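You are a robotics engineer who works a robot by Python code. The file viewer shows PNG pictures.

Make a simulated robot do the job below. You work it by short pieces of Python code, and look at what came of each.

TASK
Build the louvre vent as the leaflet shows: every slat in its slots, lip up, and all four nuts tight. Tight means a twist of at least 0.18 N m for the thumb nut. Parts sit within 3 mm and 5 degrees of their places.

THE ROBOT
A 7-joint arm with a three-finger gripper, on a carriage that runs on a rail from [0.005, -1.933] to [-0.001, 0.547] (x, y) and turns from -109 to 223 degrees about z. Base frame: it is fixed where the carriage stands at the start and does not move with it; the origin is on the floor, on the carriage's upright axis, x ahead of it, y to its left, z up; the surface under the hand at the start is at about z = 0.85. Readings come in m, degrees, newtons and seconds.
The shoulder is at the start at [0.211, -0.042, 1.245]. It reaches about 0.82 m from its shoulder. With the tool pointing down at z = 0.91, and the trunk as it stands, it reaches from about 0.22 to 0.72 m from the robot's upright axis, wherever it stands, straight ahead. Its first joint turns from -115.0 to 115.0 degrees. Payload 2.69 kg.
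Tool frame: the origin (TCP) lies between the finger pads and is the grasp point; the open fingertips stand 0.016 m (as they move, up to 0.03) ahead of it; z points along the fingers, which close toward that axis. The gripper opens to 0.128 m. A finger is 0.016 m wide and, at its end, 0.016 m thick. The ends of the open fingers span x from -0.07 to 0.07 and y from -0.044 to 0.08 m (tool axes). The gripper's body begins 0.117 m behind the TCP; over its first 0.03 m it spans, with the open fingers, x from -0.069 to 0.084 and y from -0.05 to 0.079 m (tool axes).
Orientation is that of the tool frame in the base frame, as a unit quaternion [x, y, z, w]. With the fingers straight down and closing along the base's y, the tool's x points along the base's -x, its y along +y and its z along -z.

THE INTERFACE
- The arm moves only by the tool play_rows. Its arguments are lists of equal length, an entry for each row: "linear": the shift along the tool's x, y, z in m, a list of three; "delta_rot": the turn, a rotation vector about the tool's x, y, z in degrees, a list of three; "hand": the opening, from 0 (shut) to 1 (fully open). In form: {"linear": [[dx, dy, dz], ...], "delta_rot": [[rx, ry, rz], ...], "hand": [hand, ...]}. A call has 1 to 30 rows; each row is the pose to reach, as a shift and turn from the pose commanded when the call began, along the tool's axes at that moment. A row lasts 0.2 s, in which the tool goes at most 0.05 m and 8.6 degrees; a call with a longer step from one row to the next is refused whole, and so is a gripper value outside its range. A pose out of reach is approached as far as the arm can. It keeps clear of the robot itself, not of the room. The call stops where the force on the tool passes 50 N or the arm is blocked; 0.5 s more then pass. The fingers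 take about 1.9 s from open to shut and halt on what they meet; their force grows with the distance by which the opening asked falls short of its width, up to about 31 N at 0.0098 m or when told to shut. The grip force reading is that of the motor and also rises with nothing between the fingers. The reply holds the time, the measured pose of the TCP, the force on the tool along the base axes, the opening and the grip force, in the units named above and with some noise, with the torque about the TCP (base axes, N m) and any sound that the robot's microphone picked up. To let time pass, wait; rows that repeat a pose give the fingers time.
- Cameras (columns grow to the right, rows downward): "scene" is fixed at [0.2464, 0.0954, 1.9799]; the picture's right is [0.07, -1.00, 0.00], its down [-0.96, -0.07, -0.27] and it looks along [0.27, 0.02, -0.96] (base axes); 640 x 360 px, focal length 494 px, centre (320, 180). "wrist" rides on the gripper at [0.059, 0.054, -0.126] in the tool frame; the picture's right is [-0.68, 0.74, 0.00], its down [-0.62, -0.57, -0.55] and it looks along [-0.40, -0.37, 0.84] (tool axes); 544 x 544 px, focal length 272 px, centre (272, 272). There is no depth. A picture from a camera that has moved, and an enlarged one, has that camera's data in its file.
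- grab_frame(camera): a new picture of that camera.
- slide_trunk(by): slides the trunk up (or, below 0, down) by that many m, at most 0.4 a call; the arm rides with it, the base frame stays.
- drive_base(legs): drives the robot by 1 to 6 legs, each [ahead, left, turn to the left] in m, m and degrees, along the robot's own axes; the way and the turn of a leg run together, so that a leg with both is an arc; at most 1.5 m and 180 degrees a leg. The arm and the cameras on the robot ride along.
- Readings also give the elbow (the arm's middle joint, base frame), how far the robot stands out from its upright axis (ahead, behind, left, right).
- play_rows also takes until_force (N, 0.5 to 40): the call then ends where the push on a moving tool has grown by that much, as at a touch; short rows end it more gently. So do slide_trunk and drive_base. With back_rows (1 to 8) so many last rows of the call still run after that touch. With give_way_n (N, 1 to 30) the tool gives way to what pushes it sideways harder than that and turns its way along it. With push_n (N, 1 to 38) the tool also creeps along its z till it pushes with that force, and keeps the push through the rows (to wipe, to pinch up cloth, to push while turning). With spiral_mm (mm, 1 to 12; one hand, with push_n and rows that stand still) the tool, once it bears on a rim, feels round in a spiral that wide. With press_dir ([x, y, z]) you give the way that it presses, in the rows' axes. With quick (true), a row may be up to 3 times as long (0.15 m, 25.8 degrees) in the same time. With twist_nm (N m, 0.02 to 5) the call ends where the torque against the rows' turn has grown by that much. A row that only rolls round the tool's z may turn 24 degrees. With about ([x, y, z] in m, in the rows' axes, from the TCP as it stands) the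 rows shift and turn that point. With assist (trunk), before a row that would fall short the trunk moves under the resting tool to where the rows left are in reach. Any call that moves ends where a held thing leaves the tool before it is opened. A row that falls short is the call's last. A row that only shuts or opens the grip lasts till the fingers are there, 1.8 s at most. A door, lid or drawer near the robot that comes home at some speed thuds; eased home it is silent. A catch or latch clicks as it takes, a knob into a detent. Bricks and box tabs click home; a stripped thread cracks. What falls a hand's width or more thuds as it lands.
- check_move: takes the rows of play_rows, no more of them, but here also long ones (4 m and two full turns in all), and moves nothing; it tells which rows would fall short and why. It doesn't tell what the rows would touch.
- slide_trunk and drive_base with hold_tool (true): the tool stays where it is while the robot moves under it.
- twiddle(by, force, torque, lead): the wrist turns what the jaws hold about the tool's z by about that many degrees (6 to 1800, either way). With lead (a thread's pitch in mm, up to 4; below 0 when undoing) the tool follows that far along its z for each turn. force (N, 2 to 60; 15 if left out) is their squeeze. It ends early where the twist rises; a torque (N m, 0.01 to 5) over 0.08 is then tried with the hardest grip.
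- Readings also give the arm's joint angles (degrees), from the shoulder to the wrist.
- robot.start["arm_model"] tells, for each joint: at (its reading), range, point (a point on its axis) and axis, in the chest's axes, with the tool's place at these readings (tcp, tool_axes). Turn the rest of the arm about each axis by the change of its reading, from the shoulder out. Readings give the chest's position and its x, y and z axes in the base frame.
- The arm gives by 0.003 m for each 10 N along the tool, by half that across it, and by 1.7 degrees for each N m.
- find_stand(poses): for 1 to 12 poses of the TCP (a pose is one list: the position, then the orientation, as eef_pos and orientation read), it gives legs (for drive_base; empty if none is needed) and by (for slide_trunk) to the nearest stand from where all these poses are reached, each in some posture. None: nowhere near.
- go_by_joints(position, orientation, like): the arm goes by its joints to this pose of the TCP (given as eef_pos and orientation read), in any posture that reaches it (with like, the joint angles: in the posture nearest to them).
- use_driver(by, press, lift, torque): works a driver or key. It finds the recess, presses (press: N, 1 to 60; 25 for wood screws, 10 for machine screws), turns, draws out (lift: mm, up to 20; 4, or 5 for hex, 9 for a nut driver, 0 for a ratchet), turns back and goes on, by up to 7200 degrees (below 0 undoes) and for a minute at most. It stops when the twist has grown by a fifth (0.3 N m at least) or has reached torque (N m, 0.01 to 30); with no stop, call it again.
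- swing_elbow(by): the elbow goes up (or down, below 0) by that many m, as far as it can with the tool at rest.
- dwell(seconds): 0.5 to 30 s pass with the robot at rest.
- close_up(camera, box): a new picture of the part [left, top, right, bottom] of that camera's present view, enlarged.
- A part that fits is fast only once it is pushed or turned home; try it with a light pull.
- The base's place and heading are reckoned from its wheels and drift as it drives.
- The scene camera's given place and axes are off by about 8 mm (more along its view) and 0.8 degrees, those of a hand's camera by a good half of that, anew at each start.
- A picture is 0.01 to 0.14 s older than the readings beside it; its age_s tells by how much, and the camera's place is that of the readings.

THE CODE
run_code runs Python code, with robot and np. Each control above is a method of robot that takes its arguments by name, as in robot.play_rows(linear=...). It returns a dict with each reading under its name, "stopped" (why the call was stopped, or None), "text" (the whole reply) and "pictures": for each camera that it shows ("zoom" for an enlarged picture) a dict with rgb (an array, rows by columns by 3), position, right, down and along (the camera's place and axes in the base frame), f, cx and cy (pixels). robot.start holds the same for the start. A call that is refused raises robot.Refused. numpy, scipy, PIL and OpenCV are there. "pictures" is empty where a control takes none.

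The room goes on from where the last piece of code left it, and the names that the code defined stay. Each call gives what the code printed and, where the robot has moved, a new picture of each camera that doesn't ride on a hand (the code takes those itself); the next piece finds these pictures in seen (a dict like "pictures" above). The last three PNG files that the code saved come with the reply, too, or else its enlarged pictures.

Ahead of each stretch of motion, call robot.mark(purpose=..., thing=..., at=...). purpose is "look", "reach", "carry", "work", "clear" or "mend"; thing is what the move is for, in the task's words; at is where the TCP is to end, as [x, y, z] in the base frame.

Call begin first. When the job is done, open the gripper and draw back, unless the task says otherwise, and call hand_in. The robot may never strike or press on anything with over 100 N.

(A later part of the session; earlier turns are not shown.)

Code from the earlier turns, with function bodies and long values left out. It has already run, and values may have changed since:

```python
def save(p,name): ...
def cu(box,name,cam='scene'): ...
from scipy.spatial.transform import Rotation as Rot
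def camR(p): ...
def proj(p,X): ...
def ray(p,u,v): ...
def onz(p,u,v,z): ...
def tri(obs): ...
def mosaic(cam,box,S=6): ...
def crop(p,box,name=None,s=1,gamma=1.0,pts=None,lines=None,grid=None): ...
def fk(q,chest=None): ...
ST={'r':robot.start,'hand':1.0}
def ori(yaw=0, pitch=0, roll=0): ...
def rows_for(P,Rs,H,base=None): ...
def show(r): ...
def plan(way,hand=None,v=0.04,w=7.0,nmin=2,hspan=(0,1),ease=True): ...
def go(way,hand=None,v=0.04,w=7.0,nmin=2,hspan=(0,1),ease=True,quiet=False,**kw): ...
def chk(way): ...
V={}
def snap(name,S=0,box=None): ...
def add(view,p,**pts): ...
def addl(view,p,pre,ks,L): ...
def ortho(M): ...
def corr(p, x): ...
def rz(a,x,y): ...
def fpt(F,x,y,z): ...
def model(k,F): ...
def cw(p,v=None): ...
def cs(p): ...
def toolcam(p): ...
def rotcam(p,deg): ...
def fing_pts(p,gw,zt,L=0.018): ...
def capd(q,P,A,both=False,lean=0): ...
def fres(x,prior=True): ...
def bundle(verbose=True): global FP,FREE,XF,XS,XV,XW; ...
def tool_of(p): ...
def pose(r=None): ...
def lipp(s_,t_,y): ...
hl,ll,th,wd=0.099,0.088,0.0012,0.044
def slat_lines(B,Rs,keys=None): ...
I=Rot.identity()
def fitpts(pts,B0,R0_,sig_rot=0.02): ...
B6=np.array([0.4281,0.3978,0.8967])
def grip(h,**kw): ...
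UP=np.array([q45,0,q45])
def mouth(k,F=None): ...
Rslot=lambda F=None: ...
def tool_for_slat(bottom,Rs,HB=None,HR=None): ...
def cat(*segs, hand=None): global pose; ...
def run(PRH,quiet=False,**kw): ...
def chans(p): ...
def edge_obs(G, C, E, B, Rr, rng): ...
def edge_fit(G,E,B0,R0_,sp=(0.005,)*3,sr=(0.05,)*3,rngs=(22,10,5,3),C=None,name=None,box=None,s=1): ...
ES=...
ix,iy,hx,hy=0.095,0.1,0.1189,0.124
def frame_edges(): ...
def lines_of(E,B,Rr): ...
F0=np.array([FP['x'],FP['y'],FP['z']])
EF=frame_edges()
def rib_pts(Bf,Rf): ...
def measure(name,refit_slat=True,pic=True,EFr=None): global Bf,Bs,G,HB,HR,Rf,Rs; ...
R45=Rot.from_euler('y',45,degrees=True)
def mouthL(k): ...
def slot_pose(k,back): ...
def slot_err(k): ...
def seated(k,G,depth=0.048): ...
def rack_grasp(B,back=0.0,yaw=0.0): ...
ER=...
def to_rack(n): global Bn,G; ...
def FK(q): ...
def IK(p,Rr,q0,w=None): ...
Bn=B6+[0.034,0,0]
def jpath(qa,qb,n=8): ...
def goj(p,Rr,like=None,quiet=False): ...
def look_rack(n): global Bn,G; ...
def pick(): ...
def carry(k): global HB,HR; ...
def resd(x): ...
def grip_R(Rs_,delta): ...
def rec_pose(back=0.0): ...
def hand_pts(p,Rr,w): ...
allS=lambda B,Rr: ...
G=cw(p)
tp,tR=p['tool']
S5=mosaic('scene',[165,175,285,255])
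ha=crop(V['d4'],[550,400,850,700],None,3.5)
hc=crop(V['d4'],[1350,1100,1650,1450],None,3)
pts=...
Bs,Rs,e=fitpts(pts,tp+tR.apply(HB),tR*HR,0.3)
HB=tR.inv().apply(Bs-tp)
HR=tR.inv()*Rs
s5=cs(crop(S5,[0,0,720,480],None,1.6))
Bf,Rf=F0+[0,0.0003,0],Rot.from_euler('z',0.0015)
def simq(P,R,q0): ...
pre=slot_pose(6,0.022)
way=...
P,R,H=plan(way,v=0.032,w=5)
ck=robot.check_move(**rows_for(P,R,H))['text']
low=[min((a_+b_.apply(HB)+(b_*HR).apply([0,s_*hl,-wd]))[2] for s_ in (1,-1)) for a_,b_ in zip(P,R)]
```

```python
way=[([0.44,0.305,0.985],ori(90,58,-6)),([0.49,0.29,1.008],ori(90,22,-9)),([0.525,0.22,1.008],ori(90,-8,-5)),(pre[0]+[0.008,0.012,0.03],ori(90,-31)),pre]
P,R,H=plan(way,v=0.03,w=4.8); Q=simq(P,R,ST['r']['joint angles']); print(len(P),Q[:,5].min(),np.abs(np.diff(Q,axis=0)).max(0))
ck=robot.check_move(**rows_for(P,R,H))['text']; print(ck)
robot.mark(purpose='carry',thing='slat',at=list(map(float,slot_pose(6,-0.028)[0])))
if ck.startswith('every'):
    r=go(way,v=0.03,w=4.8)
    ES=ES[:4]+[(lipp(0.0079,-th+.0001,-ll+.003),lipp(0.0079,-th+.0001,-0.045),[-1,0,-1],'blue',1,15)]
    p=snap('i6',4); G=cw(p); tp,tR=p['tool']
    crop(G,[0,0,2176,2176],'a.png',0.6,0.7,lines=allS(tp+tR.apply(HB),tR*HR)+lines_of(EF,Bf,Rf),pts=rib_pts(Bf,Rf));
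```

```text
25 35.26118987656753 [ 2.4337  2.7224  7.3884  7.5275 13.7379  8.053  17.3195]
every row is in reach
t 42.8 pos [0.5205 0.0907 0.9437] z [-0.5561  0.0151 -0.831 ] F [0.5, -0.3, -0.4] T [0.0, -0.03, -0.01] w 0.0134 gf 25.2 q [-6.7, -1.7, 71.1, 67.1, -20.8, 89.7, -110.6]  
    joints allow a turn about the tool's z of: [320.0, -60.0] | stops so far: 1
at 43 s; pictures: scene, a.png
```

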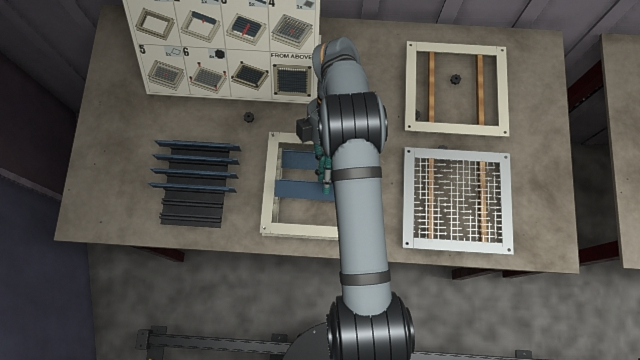

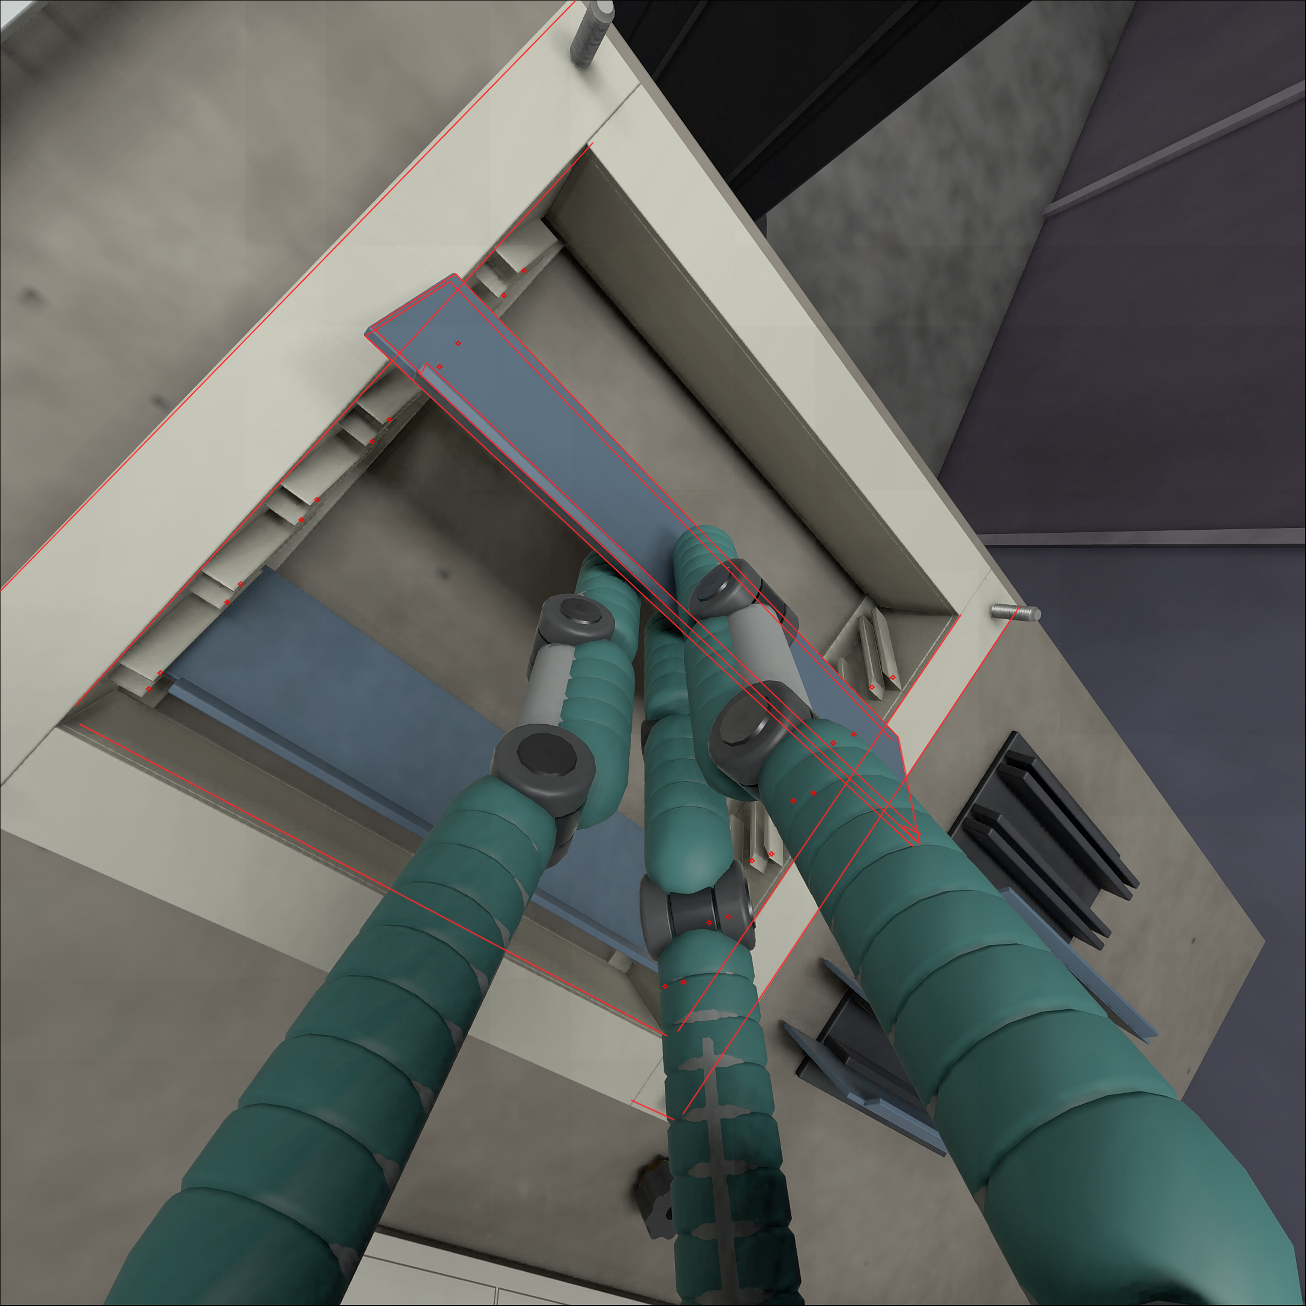

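```python
EFn=[([-ix+.003,iy,0],[-0.045,iy,0],[0,1,0],'lum',1,15),([-0.02,-iy,0],[ix-.003,-iy,0],[0,-1,0],'lum',1,30),([-ix+.003,-iy,0],[-0.055,-iy,0],[0,-1,0],'lum',1,12),
     ([-hx+.02,hy,0],[0.0,hy,0],[0,-1,0],'lum',1,30),([-hx+.02,-hy,0],[hx-.003,-hy,0],[0,1,0],'lum',1,40),
     ([ix,-iy+.003,0],[ix,iy-.003,0],[1,0,0],'lum',1,40),([-ix,-iy+.003,0],[-ix,iy-.003,0],[-1,0,0],'lum',1,40),([hx,-hy+.002,0],[hx,hy,0],[-1,0,0],'lum',1,30)]
measure('i6',EFr=EFn,pic=False); slot_err(6)
L=lines_of(ES,Bs,Rs)+lines_of(EFn,Bf,Rf)
crop(G,[550,200,1100,750],'a.png',2,0.8,lines=L,pts=rib_pts(Bf,Rf)); crop(G,[1250,900,1800,1500],'b.png',2,0.8,lines=L,pts=rib_pts(Bf,Rf));
```

```text
hand [-15.8327   0.9733  12.0605] [33.5743  0.9336 -0.3765] {0: (36, -0.1), 1: (20, 0.0), 2: (9, 0.0), 3: (8, -2.5), 4: (15, 0.1)}
frame [ 1.8329 -0.1453  0.8774] [-0.0951 -0.1126  0.3802] {0: (15, 0.4), 1: (29, -0.3), 2: (12, -0.2), 3: (20, 0.1), 4: (32, -0.7), 5: (29, -0.2), 6: (40, -0.1), 7: (20, -0.1)}
bottom edge in slot axes (mm) [ 0.2896 -1.9632 22.2155] rot [ 0.2169  0.3789 -0.3148]
at 43 s; pictures: a.png, b.png
```

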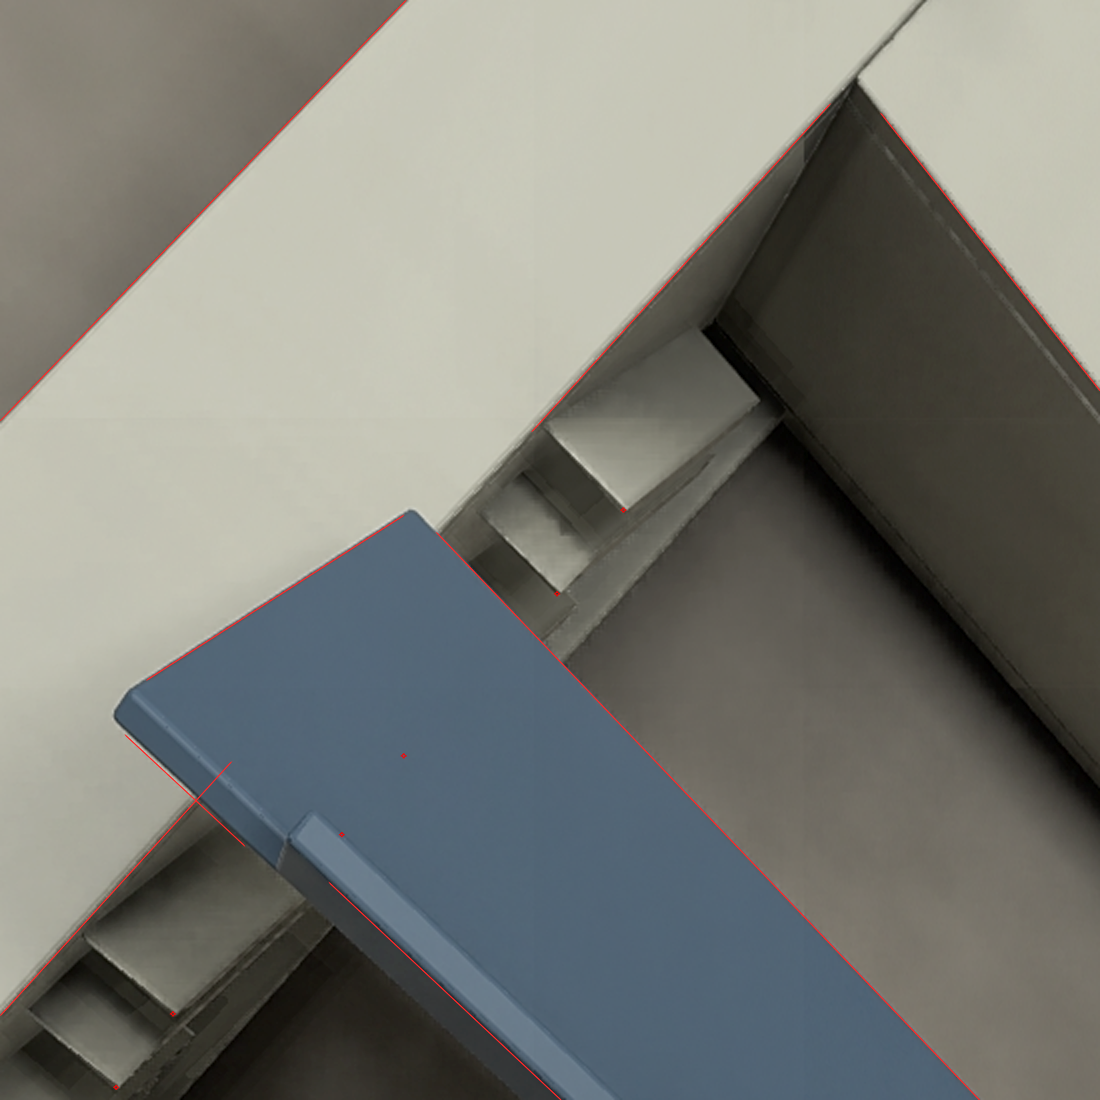

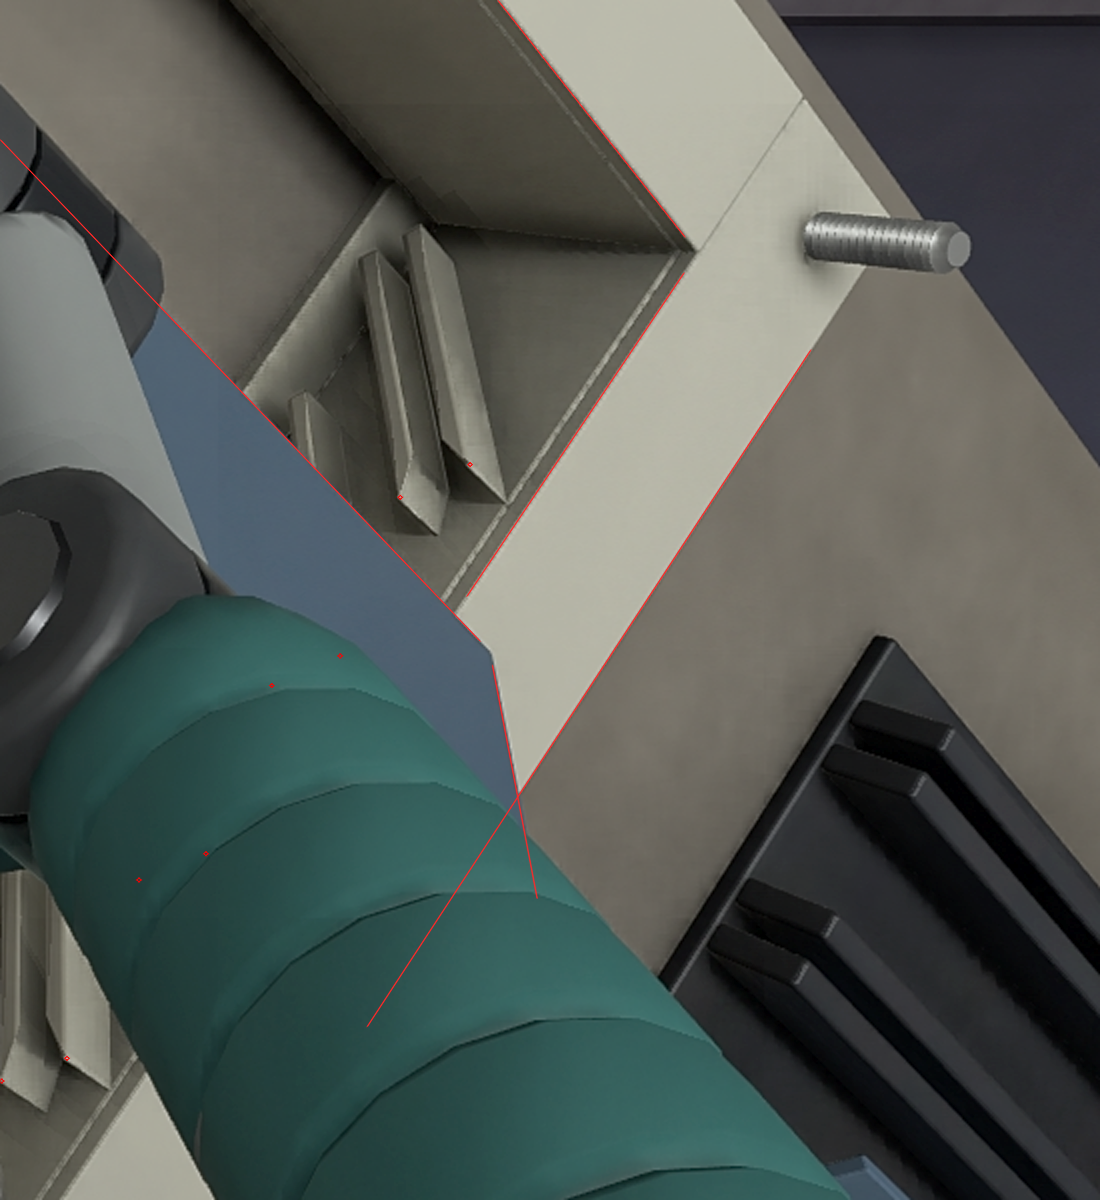

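```python
ES=ES[:4]+[(lipp(0.0079,-th+.0001,-ll+.003),lipp(0.0079,-th+.0001,-0.045),[-1,0,-1],'lum',1,15)]
HB=np.array([-0.0162,0.0014,0.0115]); HR=Rot.from_rotvec([-10.96,0.9,0.03],degrees=True)*grip_R(I,0).inv()
measure('i6',EFr=EFn,pic=False); slot_err(6)
r=go([slot_pose(6,0.012)],v=0.008,w=1.5)
measure('i6b',EFr=EFn,pic=False); slot_err(6)
L=lines_of(ES,Bs,Rs)+lines_of(EFn,Bf,Rf)
crop(G,[550,200,1100,750],'a.png',2,0.8,lines=L,pts=rib_pts(Bf,Rf)); crop(G,[1250,900,1800,1500],'b.png',2,0.8,lines=L,pts=rib_pts(Bf,Rf));
```

```text
hand [-15.8869   1.1366  12.0462] [33.7976  0.9876 -0.38  ] {0: (36, -0.1), 1: (20, 0.0), 2: (9, 0.0), 3: (8, -1.2), 4: (15, 0.1)}
frame [ 1.8323 -0.1455  0.8776] [-0.0949 -0.1132  0.3801] {0: (15, 0.4), 1: (29, -0.3), 2: (12, -0.2), 3: (20, 0.1), 4: (32, -0.7), 5: (29, -0.2), 6: (40, -0.1), 7: (20, -0.1)}
bottom edge in slot axes (mm) [ 0.2982 -1.9459 22.1992] rot [ 0.1678  0.1564 -0.3391]
t 43.7 pos [0.5123 0.0932 0.9372] z [-0.5585  0.0045 -0.8295] F [-0.9, 0.2, -0.5] T [-0.01, -0.04, 0.0] w 0.0134 gf 24.2 q [-7.2, -1.8, 70.9, 69.9, -19.5, 86.5, -109.5]  
    joints allow a turn about the tool's z of: [320.0, -60.0] | stops so far: 1
hand [-15.96     1.2113  11.9034] [33.8424  1.1138 -0.3772] {0: (36, -0.1), 1: (20, -0.0), 2: (9, 0.0), 3: (8, -1.1), 4: (15, 0.1)}
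frame [ 0.837   0.1047 -0.685 ] [-0.2017 -0.2111  0.2749] {0: (14, 0.3), 1: (30, -0.2), 2: (12, -0.2), 3: (17, 0.2), 4: (29, -0.7), 5: (31, -0.1), 6: (40, -0.1), 7: (19, -0.2)}
bottom edge in slot axes (mm) [-1.0084  0.5535 11.6265] rot [-0.3967  0.2268 -0.0822]
at 44 s; pictures: scene, a.png, b.png
```

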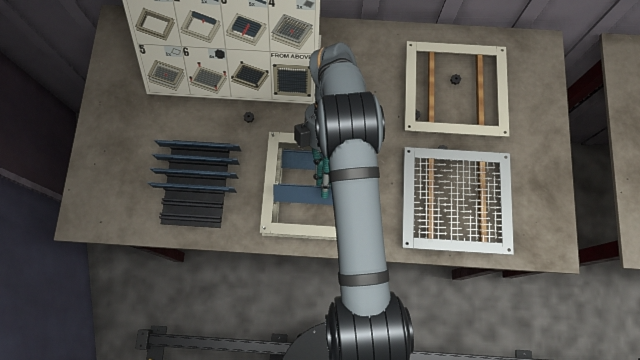

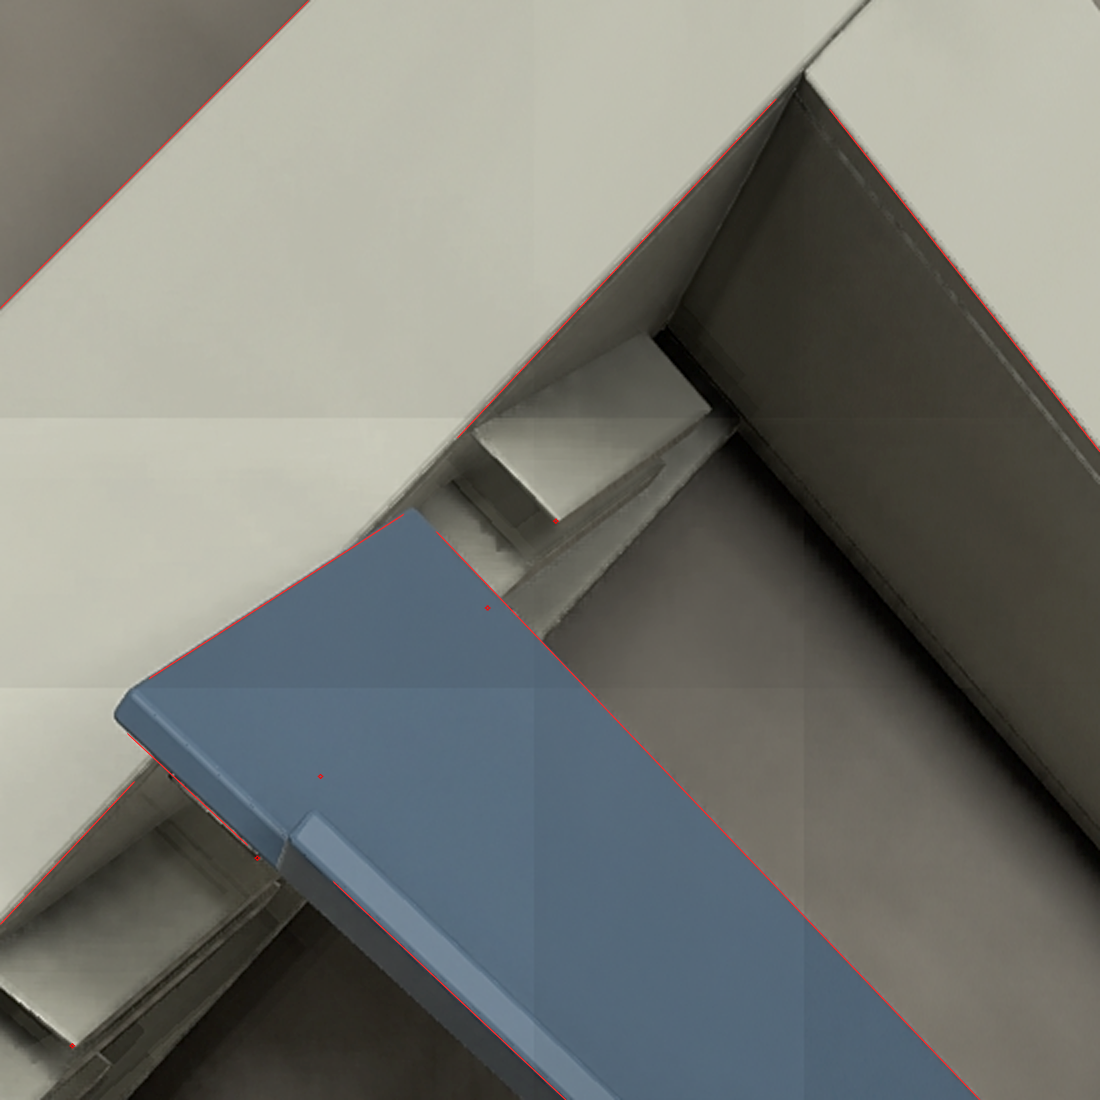

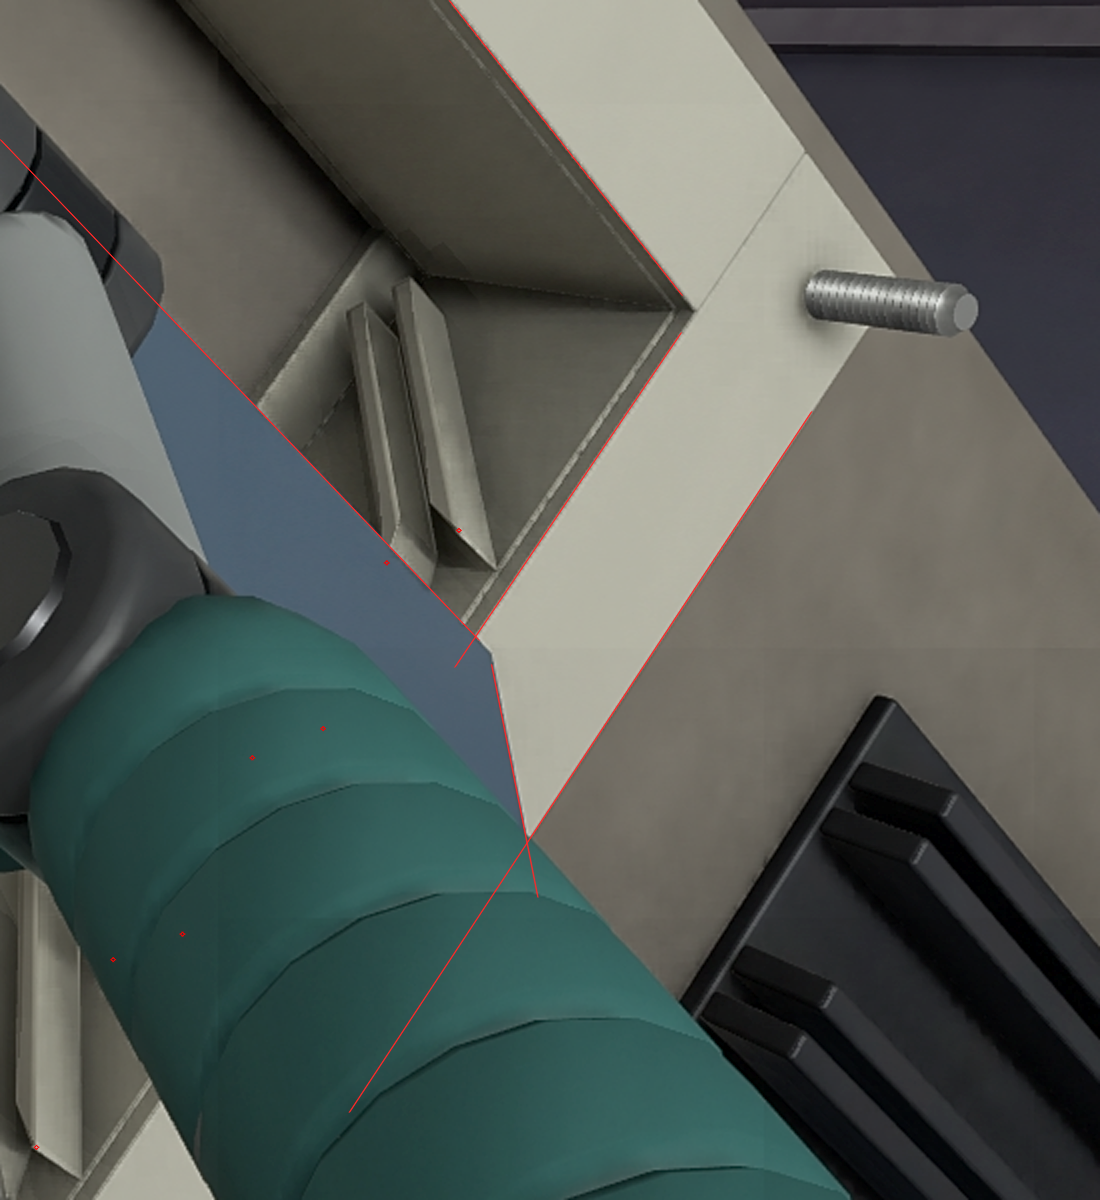

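```python
r=go([slot_pose(6,0.006),slot_pose(6,-0.040)],v=0.005,w=1.5,ease=False,until_force=5)
slot_err(6)
if not r['stopped']:
    p0,r0=pose(); zt=r0.apply([0,0,1])
    robot.mark(purpose='clear',thing='slat',at=list(map(float,p0-zt*0.035)))
    r=run(([p0,p0-zt*0.002,p0-zt*0.010,p0-zt*0.022,p0-zt*0.035],[r0]*5,[0.16,0.2,0.2,0.2,0.2],(p0,r0)))
measure('i6d',refit_slat=False,EFr=EFn); seated(6,G,0.05)
```

```text
t 46.2 pos [0.477  0.0933 0.8996] z [-0.5562  0.0145 -0.8309] F [0.0, 0.1, -1.1] T [0.04, -0.01, 0.03] w 0.0134 gf 24.7 q [-7.9, -1.2, 71.9, 80.8, -13.1, 71.7, -106.0]  
    joints allow a turn about the tool's z of: [290.0, -60.0] | stops so far: 1
bottom edge in slot axes (mm) [ -0.8313  -0.3274 -39.4475] rot [-0.0219  0.2376  0.2986]
t 48.0 pos [0.4958 0.0906 0.9301] z [-0.5561  0.0196 -0.8309] F [0.0, -0.1, -0.6] T [0.0, 0.05, -0.03] w 0.0253 gf 0.1 q [-7.0, -1.6, 69.4, 76.5, -16.3, 80.0, -107.9]  
    joints allow a turn about the tool's z of: [320.0, -60.0] | stops so far: 1
frame [-0.48   -0.9378  0.0838] [-0.1506 -0.0543  0.2628] {0: (6, 0.2), 1: (26, -0.3), 2: (12, -0.2), 3: (9, 0.5), 4: (26, -0.6), 5: (28, -0.0), 6: (40, -0.0), 7: (18, -0.1)}
slot 6 depth mm [(54.4, 31, 0.1), (48.7, 21, 0.1)]
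at 48 s; pictures: scene, a.png
```

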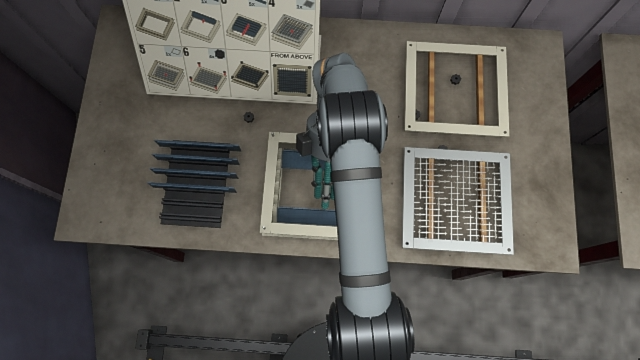

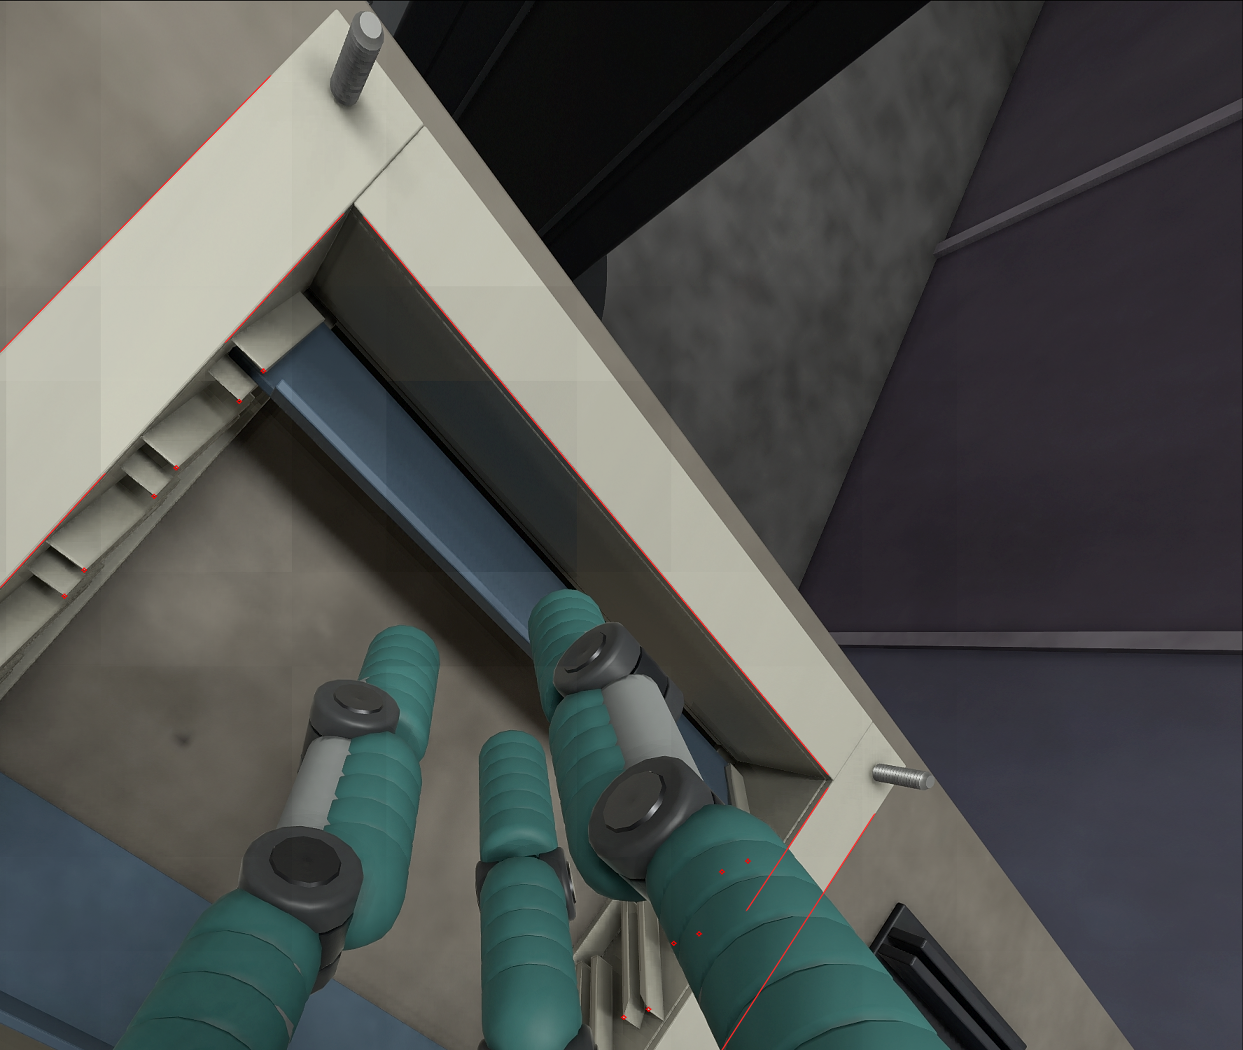

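```python
DEL=35
def rack_grasp(B,back=0.0):
    Rg=ori(90,DEL); return np.array(B)-Rg.apply([0,0.0024,0.0242+back]),Rg
def to_rack(n,first=None):
    Bn=B6+[0.034*(n-1),0,0]; pg=rack_grasp(Bn,0.022); p0,r0=pose()
    pit0=np.degrees(np.arcsin(r0.apply([0,0,1])[0]))
    mid=(p0+pg[0])/2+[0.015,0.02,0]; mid[2]=0.985
    way=[(p0+[-0.003,0.035,0.03],ori(90,pit0*0.75,-3)),(mid,ori(90,pit0*0.3+9,-9)),(pg[0]+[-0.002,-0.025,0.028],ori(90,DEL-6,-4)),pg]
    P,R,H=plan(way,v=0.036,w=4.8); Q=simq(P,R,ST['r']['joint angles']); ck=robot.check_move(**rows_for(P,R,H))['text']
    print(len(P),'min q6',Q[:,5].min().round(),np.abs(np.diff(Q,axis=0)).max(0).round(),ck)
    if not ck.startswith('every') or Q[:,5].min()<24: return False
    robot.mark(purpose='reach',thing='slat',at=list(map(float,rack_grasp(Bn)[0])))
    r=go(way,hand=0.2,v=0.036,w=4.8)
    look_rack(n); return not r['stopped']
to_rack(3)
```

```text
17 min q6 28.0 [ 3.  3.  5.  6. 16.  6. 20.] every row is in reach
t 51.8 pos [0.4709 0.4008 0.9359] z [ 0.5791  0.0036 -0.8153] F [-0.6, -0.4, 0.9] T [0.01, 0.02, 0.0] w 0.0253 gf 0.0 q [-33.3, -36.0, 58.2, 112.4, -107.3, 38.3, 64.0]  
    joints allow a turn about the tool's z of: [200.0, -240.0] | stops so far: 1
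slat off [ 0.1635 -0.2883 -0.0554] [-0.1248 -0.1588  0.0692] {0: (12, 0.1), 1: (10, 0.0), 2: (20, -0.0), 3: (10, -0.1), 4: (3, 0.1), 5: (25, 0.3), 6: (25, 0.6)} [0.1288 0.0883 0.0953 1.2322 1.5397 1.207 ] tool [0.4699 0.3995 0.9358]
at 52 s; pictures: scene, a.png
```

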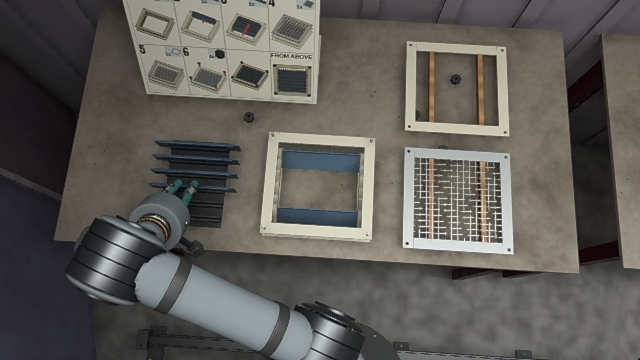

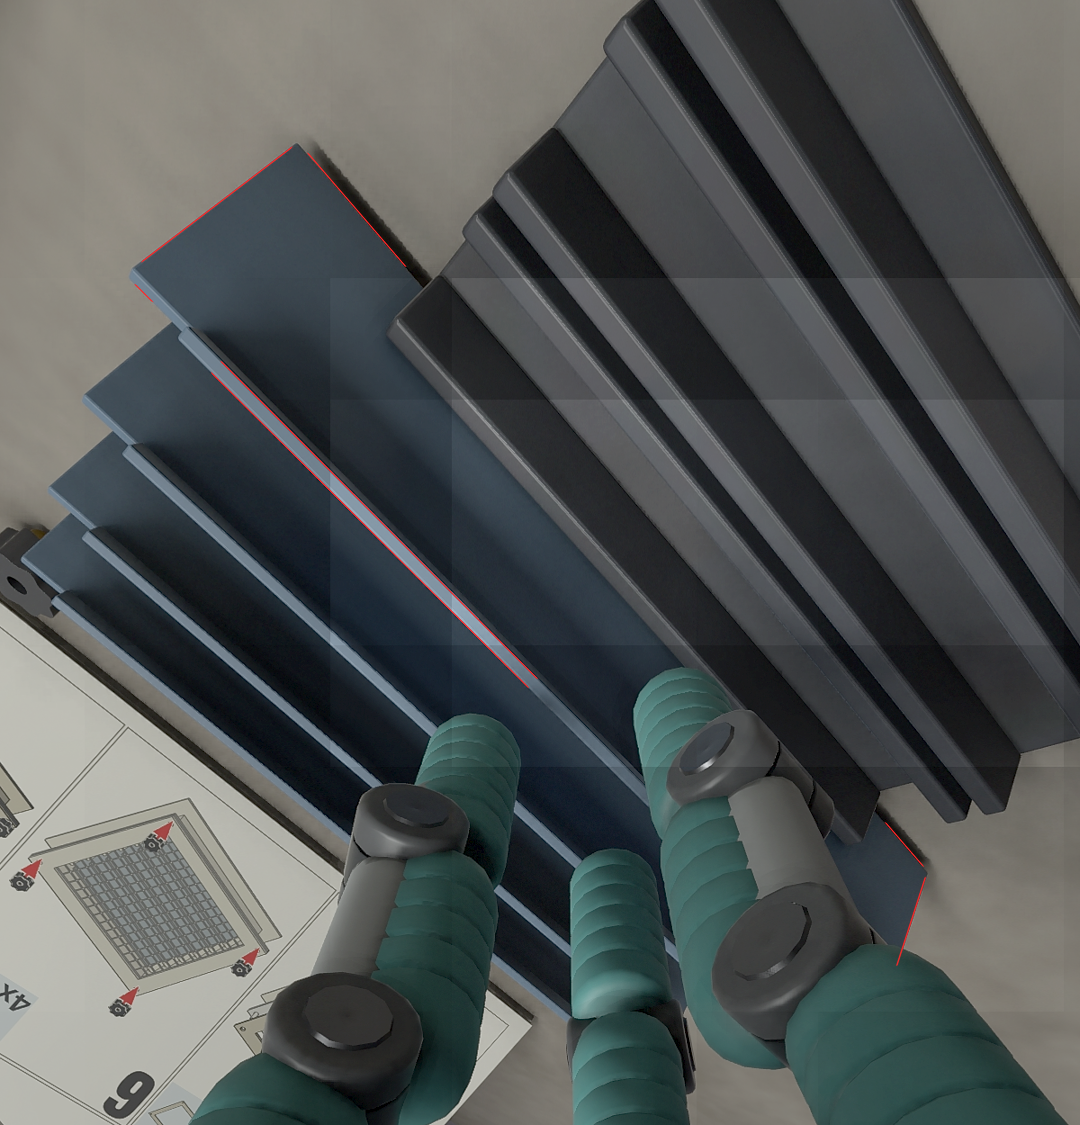

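```python
def rel_rack(B0,R0_=I,sr=(0.003,0.03,0.003),name='x',rngs=(16,8,4,3)):
    global G
    p=snap(name,4); G=cw(p); tp,tR=p['tool']
    B_,R_,info,sd=edge_fit(G,ER,B0,R0_,sr=sr,rngs=rngs)
    hb=tR.inv().apply(B_-tp); hr=tR.inv()*R_
    print('bend in tool',hb*1000,'delta etc',(hr*grip_R(I,0)).as_rotvec(degrees=True),info)
    crop(G,[450,100,1650,1450],'a.png',0.8,0.6,lines=lines_of(ER,B_,R_))
    return B_,R_,hb,hr
def pick():
    global HB,HR
    r=go([rack_grasp(Bn)],v=0.010,w=2)
    if r['stopped']: return False
    B_,R_,hb,hr=rel_rack(Bn)
    if hb[2]>0.0254 or hb[2]<0.0222 or abs(hb[1]-0.0024)>0.0018:
        r=go([rack_grasp(B_)],v=0.010,w=2,nmin=1,ease=False); B_,R_,hb,hr=rel_rack(B_)
    r=grip(0.0)
    if not 0.007<r['grip_width']<0.0135: return False
    p0,r0=pose()
    robot.mark(purpose='carry',thing='slat',at=list(map(float,tool_for_slat(mouthL(SLOT)-0.024*UP,Rf*R45,hb,hr)[0])))
    r=go([(p0+[0,0,0.026],r0)],v=0.010)
    if r['stopped']: return False
    tp,tR=pose(); B_,R_,HB,HR=rel_rack(tp+tR.apply(hb),tR*hr,sr=(0.03,0.1,0.03),rngs=(24,12,5,3))
    return True
SLOT=2
print(pick())
```

```text
t 53.0 pos [0.4853 0.3977 0.9167] z [ 0.5769  0.0036 -0.8168] F [-0.8, 1.1, 0.1] T [0.01, 0.0, -0.01] w 0.0253 gf 0.0 q [-31.6, -36.0, 62.0, 109.1, -109.7, 38.0, 64.9]  
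    joints allow a turn about the tool's z of: [200.0, -240.0] | stops so far: 1
bend in tool [-0.6236  1.9917 23.8022] delta etc [-34.768    0.3688   0.2292] {0: (12, 0.0), 1: (10, 0.0), 2: (20, -0.0), 3: (4, -0.0), 4: (3, 0.1), 5: (25, 0.4), 6: (25, 0.5)}
t 54.3 pos [0.4847 0.3982 0.9193] z [ 0.5673  0.     -0.8235] F [-3.5, -1.5, 0.4] T [-0.04, 0.2, -0.03] w 0.0118 gf 30.5 q [-32.0, -35.2, 61.7, 109.0, -108.5, 37.0, 64.0]  
    mean force: [-1.1, 0.02, 0.15] | joints allow a turn about the tool's z of: [200.0, -240.0] | stops so far: 1
t 55.4 pos [0.4853 0.3984 0.9443] z [ 0.5721 -0.0004 -0.8202] F [-0.4, -0.5, -0.8] T [0.02, 0.03, -0.01] w 0.011 gf 30.4 q [-32.9, -34.0, 56.9, 111.6, -105.6, 37.1, 60.2]  
    joints allow a turn about the tool's z of: [200.0, -240.0] | stops so far: 1
bend in tool [-1.1277  1.8265 23.8181] delta etc [-27.6692   0.3336   0.2272] {0: (12, -0.1), 1: (10, 0.0), 2: (20, 0.0), 3: (15, -0.0), 4: (3, -1.0), 5: (22, 1.1), 6: (25, 0.3)}
True
at 55 s; pictures: scene, a.png
```

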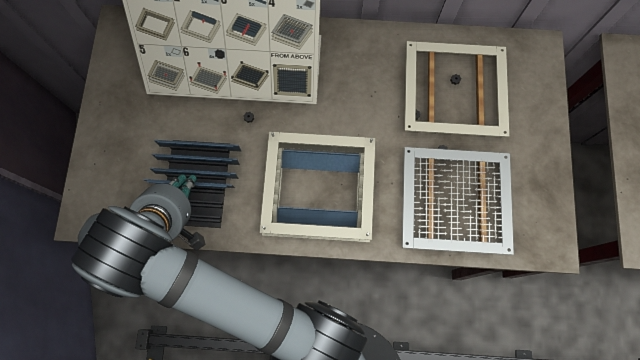

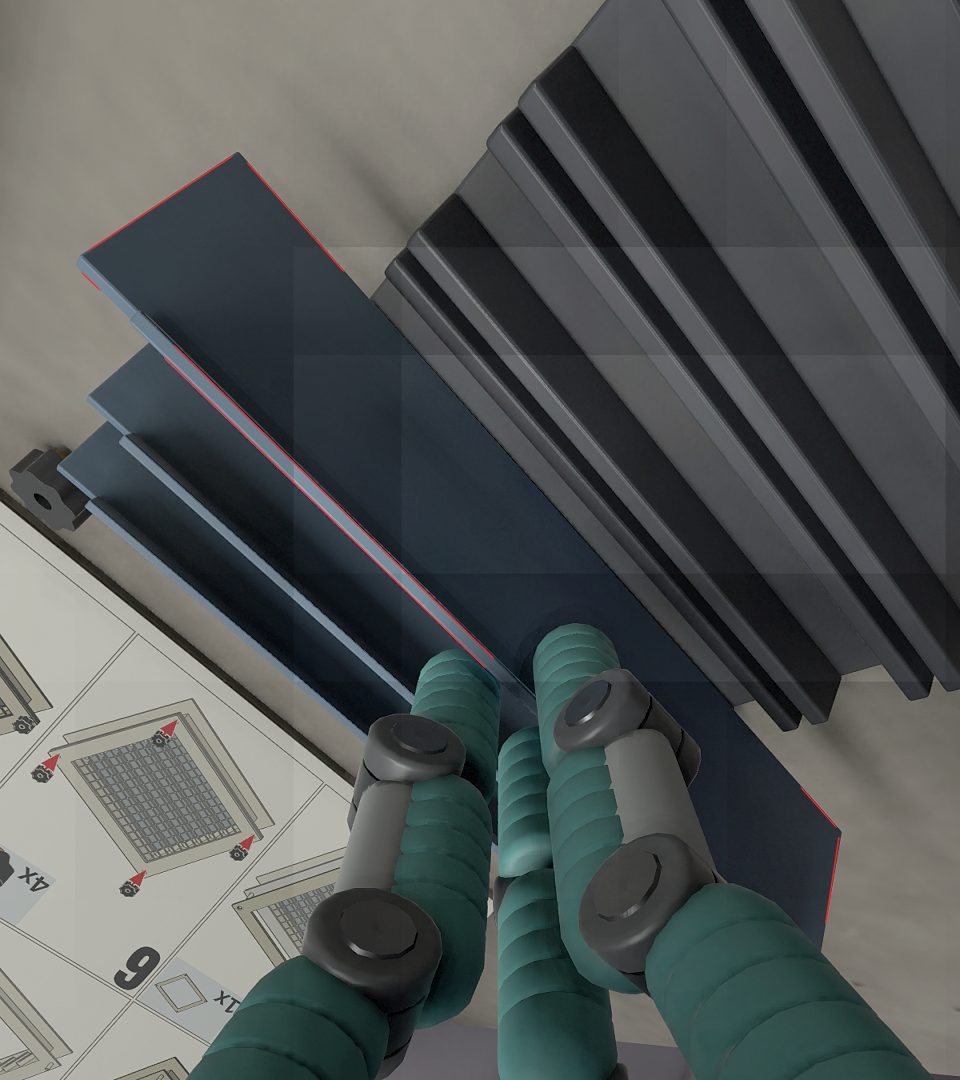

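```python
def EFk(k):
    xm=0.08075-(k-1)*0.027
    E=[([-ix+.003,iy,0],[min(xm+0.005,ix),iy,0],[0,1,0],'lum',1,25),([-ix+.003,-iy,0],[min(xm-0.005,ix),-iy,0],[0,-1,0],'lum',1,25),
     ([-hx+.02,hy,0],[min(xm+0.02,0.09),hy,0],[0,-1,0],'lum',1,30),([-hx+.02,-hy,0],[hx-.003,-hy,0],[0,1,0],'lum',1,40),
     ([ix,-iy+.003,0],[ix,-0.03,0],[1,0,0],'lum',1,20),([-ix,-iy+.003,0],[-ix,iy-.003,0],[-1,0,0],'lum',1,40),([hx,-hy+.002,0],[hx,-0.04,0],[-1,0,0],'lum',1,20)]
    return E
ES=ES[:4]+[(lipp(0.0079,-th+.0001,-ll+.003),lipp(0.0079,-th+.0001,-0.025),[-1,0,-1],'lum',1,20)]
def carry(k):
    global Bf,Rf
    Bf,Rf=F0+[0.0003,0,0],Rot.from_euler('z',0.003)
    pre=slot_pose(k,0.020); p0,r0=pose(); pit1=np.degrees(np.arcsin(pre[1].apply([0,0,1])[0]))
    robot.mark(purpose='carry',thing='slat',at=list(map(float,slot_pose(k,-0.04 if k>2 else -0.025)[0])))
    mid=(p0+pre[0])/2+[0.0,0.02,0]; mid[2]=1.003
    way=[(p0+[0.002,-0.012,0.042],ori(90,DEL-7,-3)),(mid,ori(90,pit1*0.3+9,-8)),(pre[0]+[0.0,0.02,0.033],ori(90,pit1*0.85,-2)),pre]
    P,R,H=plan(way,v=0.034,w=4.6); Q=simq(P,R,ST['r']['joint angles']); ck=robot.check_move(**rows_for(P,R,H))['text']
    low=[min((a_+b_.apply(HB)+(b_*HR).apply([0,s_*hl,-wd]))[2] for s_ in (1,-1)) for a_,b_ in zip(P,R)]
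    print(len(P),'min q6',Q[:,5].min().round(),np.abs(np.diff(Q,axis=0)).max(0).round(),ck,np.round(low,3))
    if not ck.startswith('every') or Q[:,5].min()<24: return False
    r=go(way,v=0.034,w=4.6)
    if r['stopped']: return False
    measure('i%d'%k,EFr=EFk(k)); slot_err(k); return True
carry(5)
```

```text
14 min q6 32.0 [ 4.  3.  5.  4. 15.  6. 18.] every row is in reach [0.888 0.908 0.916 0.919 0.922 0.924 0.925 0.926 0.929 0.93  0.93  0.929 0.913 0.902]
t 58.6 pos [0.5457 0.1063 0.9564] z [-0.2925  0.0042 -0.9563] F [0.0, 0.2, 0.0] T [0.03, -0.07, 0.02] w 0.011 gf 30.9 q [-10.0, -0.7, 56.6, 88.9, -11.9, 60.0, -98.4]  
    joints allow a turn about the tool's z of: [280.0, -70.0] | stops so far: 1
hand [-0.6946  1.8086 24.1402] [17.2254  0.2694 -0.0378] {0: (50, -0.1), 1: (20, 0.0), 2: (20, 0.1), 3: (8, -1.3), 4: (19, 0.0)}
frame [ 0.1657 -0.0424 -0.1768] [-0.1858 -0.0083  0.2293] {0: (25, 0.2), 1: (15, -0.2), 2: (30, 0.1), 3: (29, -0.1), 4: (20, -0.1), 5: (36, -0.1), 6: (19, 0.1)}
bottom edge in slot axes (mm) [-0.8501 -1.1518 20.0151] rot [ 0.2359 -0.1272 -0.038 ]
at 59 s; pictures: scene, a.png
```

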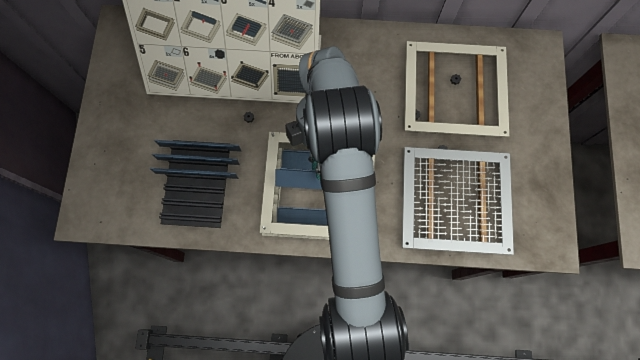

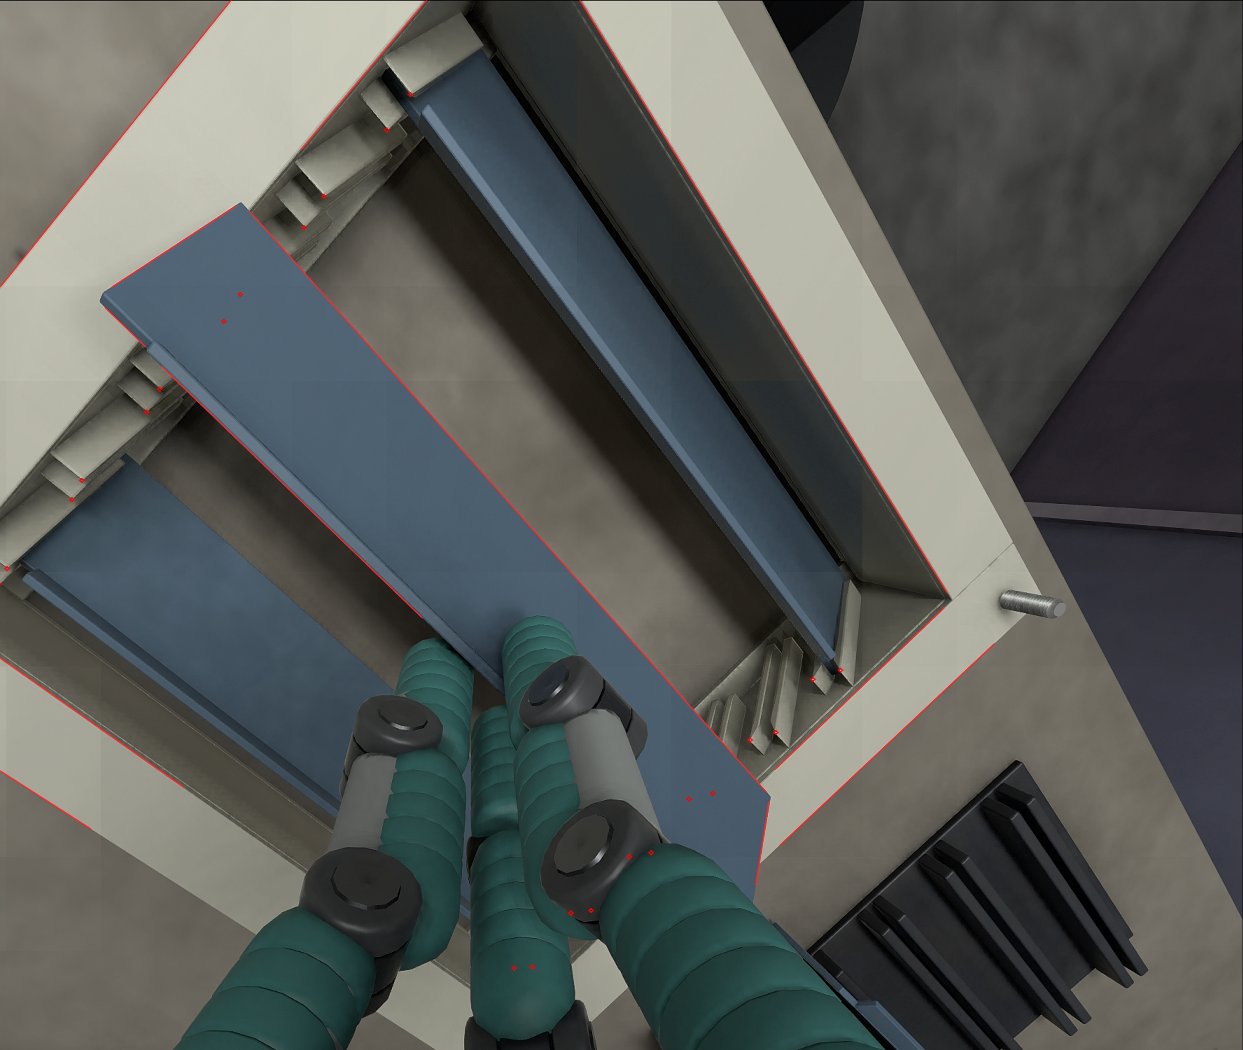

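```python
def slot_e(k):
    tp,tR=pose(); Rq=tR*HR; bot=tp+tR.apply(HB)+Rq.apply([0,0,-wd]); S_=(Rf*R45).inv()
    return S_.apply(bot-mouthL(k))*1000,(S_*Rq).as_rotvec(degrees=True)
def insert(k,D=0.040):
    r=go([slot_pose(k,0.0125)],v=0.008,w=1.5)
    measure('i%db'%k,EFr=EFk(k),pic=False); e,a_=slot_e(k); print('err',e,a_)
    if abs(e[1])>1.6 or abs(e[0])>2.5 or np.abs(a_).max()>1.5: return False
    r=go([slot_pose(k,0.008),slot_pose(k,-D)],v=0.005,w=1.5,ease=False,until_force=5)
    print('err',*slot_e(k))
    if r['stopped']: measure('i%dc'%k,EFr=EFk(k)); return False
    p0,r0=pose(); zt=r0.apply([0,0,1])
    robot.mark(purpose='clear',thing='slat',at=list(map(float,p0-zt*0.026)))
    r=run(([p0,p0-zt*0.002,p0-zt*0.008,p0-zt*0.017,p0-zt*0.026],[r0]*5,[0.14,0.2,0.2,0.2,0.2],(p0,r0)))
    measure('i%dd'%k,refit_slat=False,EFr=EFk(k)); seated(k,G,0.05); return True
ok=insert(5)
```

```text
t 59.2 pos [0.5425 0.107  0.9498] z [-0.2978  0.0001 -0.9546] F [0.5, -0.5, -1.4] T [-0.04, -0.06, -0.01] w 0.011 gf 30.7 q [-10.2, -0.8, 57.4, 89.2, -11.7, 59.1, -98.5]  
    joints allow a turn about the tool's z of: [280.0, -70.0] | stops so far: 1
hand [-0.6149  1.751  24.3   ] [17.1039  0.2001 -0.0349] {0: (50, -0.1), 1: (20, 0.0), 2: (20, 0.1), 3: (8, -1.2), 4: (20, -0.1)}
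frame [0.1008 0.8911 0.9056] [-0.1752 -0.1353  0.1509] {0: (25, 0.2), 1: (15, -0.1), 2: (30, 0.1), 3: (28, -0.1), 4: (20, -0.0), 5: (36, -0.0), 6: (19, 0.1)}
err [ 0.0143 -0.7893 12.2615] [-0.1504  0.424   0.3131]
t 61.8 pos [0.5044 0.1068 0.9141] z [-0.2909  0.003  -0.9567] F [0.5, 0.3, -0.3] T [-0.01, 0.01, 0.0] w 0.011 gf 31.0 q [-11.2, -0.4, 58.6, 100.5, -5.6, 43.6, -94.7]  
    joints allow a turn about the tool's z of: [280.0, -80.0] | stops so far: 1
err [  0.4763  -1.0055 -39.3644] [ 0.1483 -0.0451  0.0046]
t 63.7 pos [0.5119 0.109  0.9394] z [-0.2909  0.003  -0.9567] F [-0.7, -0.3, 0.0] T [-0.02, 0.02, -0.03] w 0.0254 gf 0.0 q [-10.8, -0.8, 55.2, 99.5, -7.5, 48.9, -95.5]  
    joints allow a turn about the tool's z of: [280.0, -80.0] | stops so far: 1
frame [-0.301   0.6367  0.8134] [-0.169  -0.0322  0.2304] {0: (17, 0.2), 1: (23, -0.2), 2: (18, 0.2), 3: (24, -0.1), 4: (20, 0.1), 5: (40, 0.0), 6: (14, 0.2)}
slot 5 depth mm [(49.4, 47, 9.2), (49.3, 25, 0.1)]
at 64 s; pictures: scene, a.png
```

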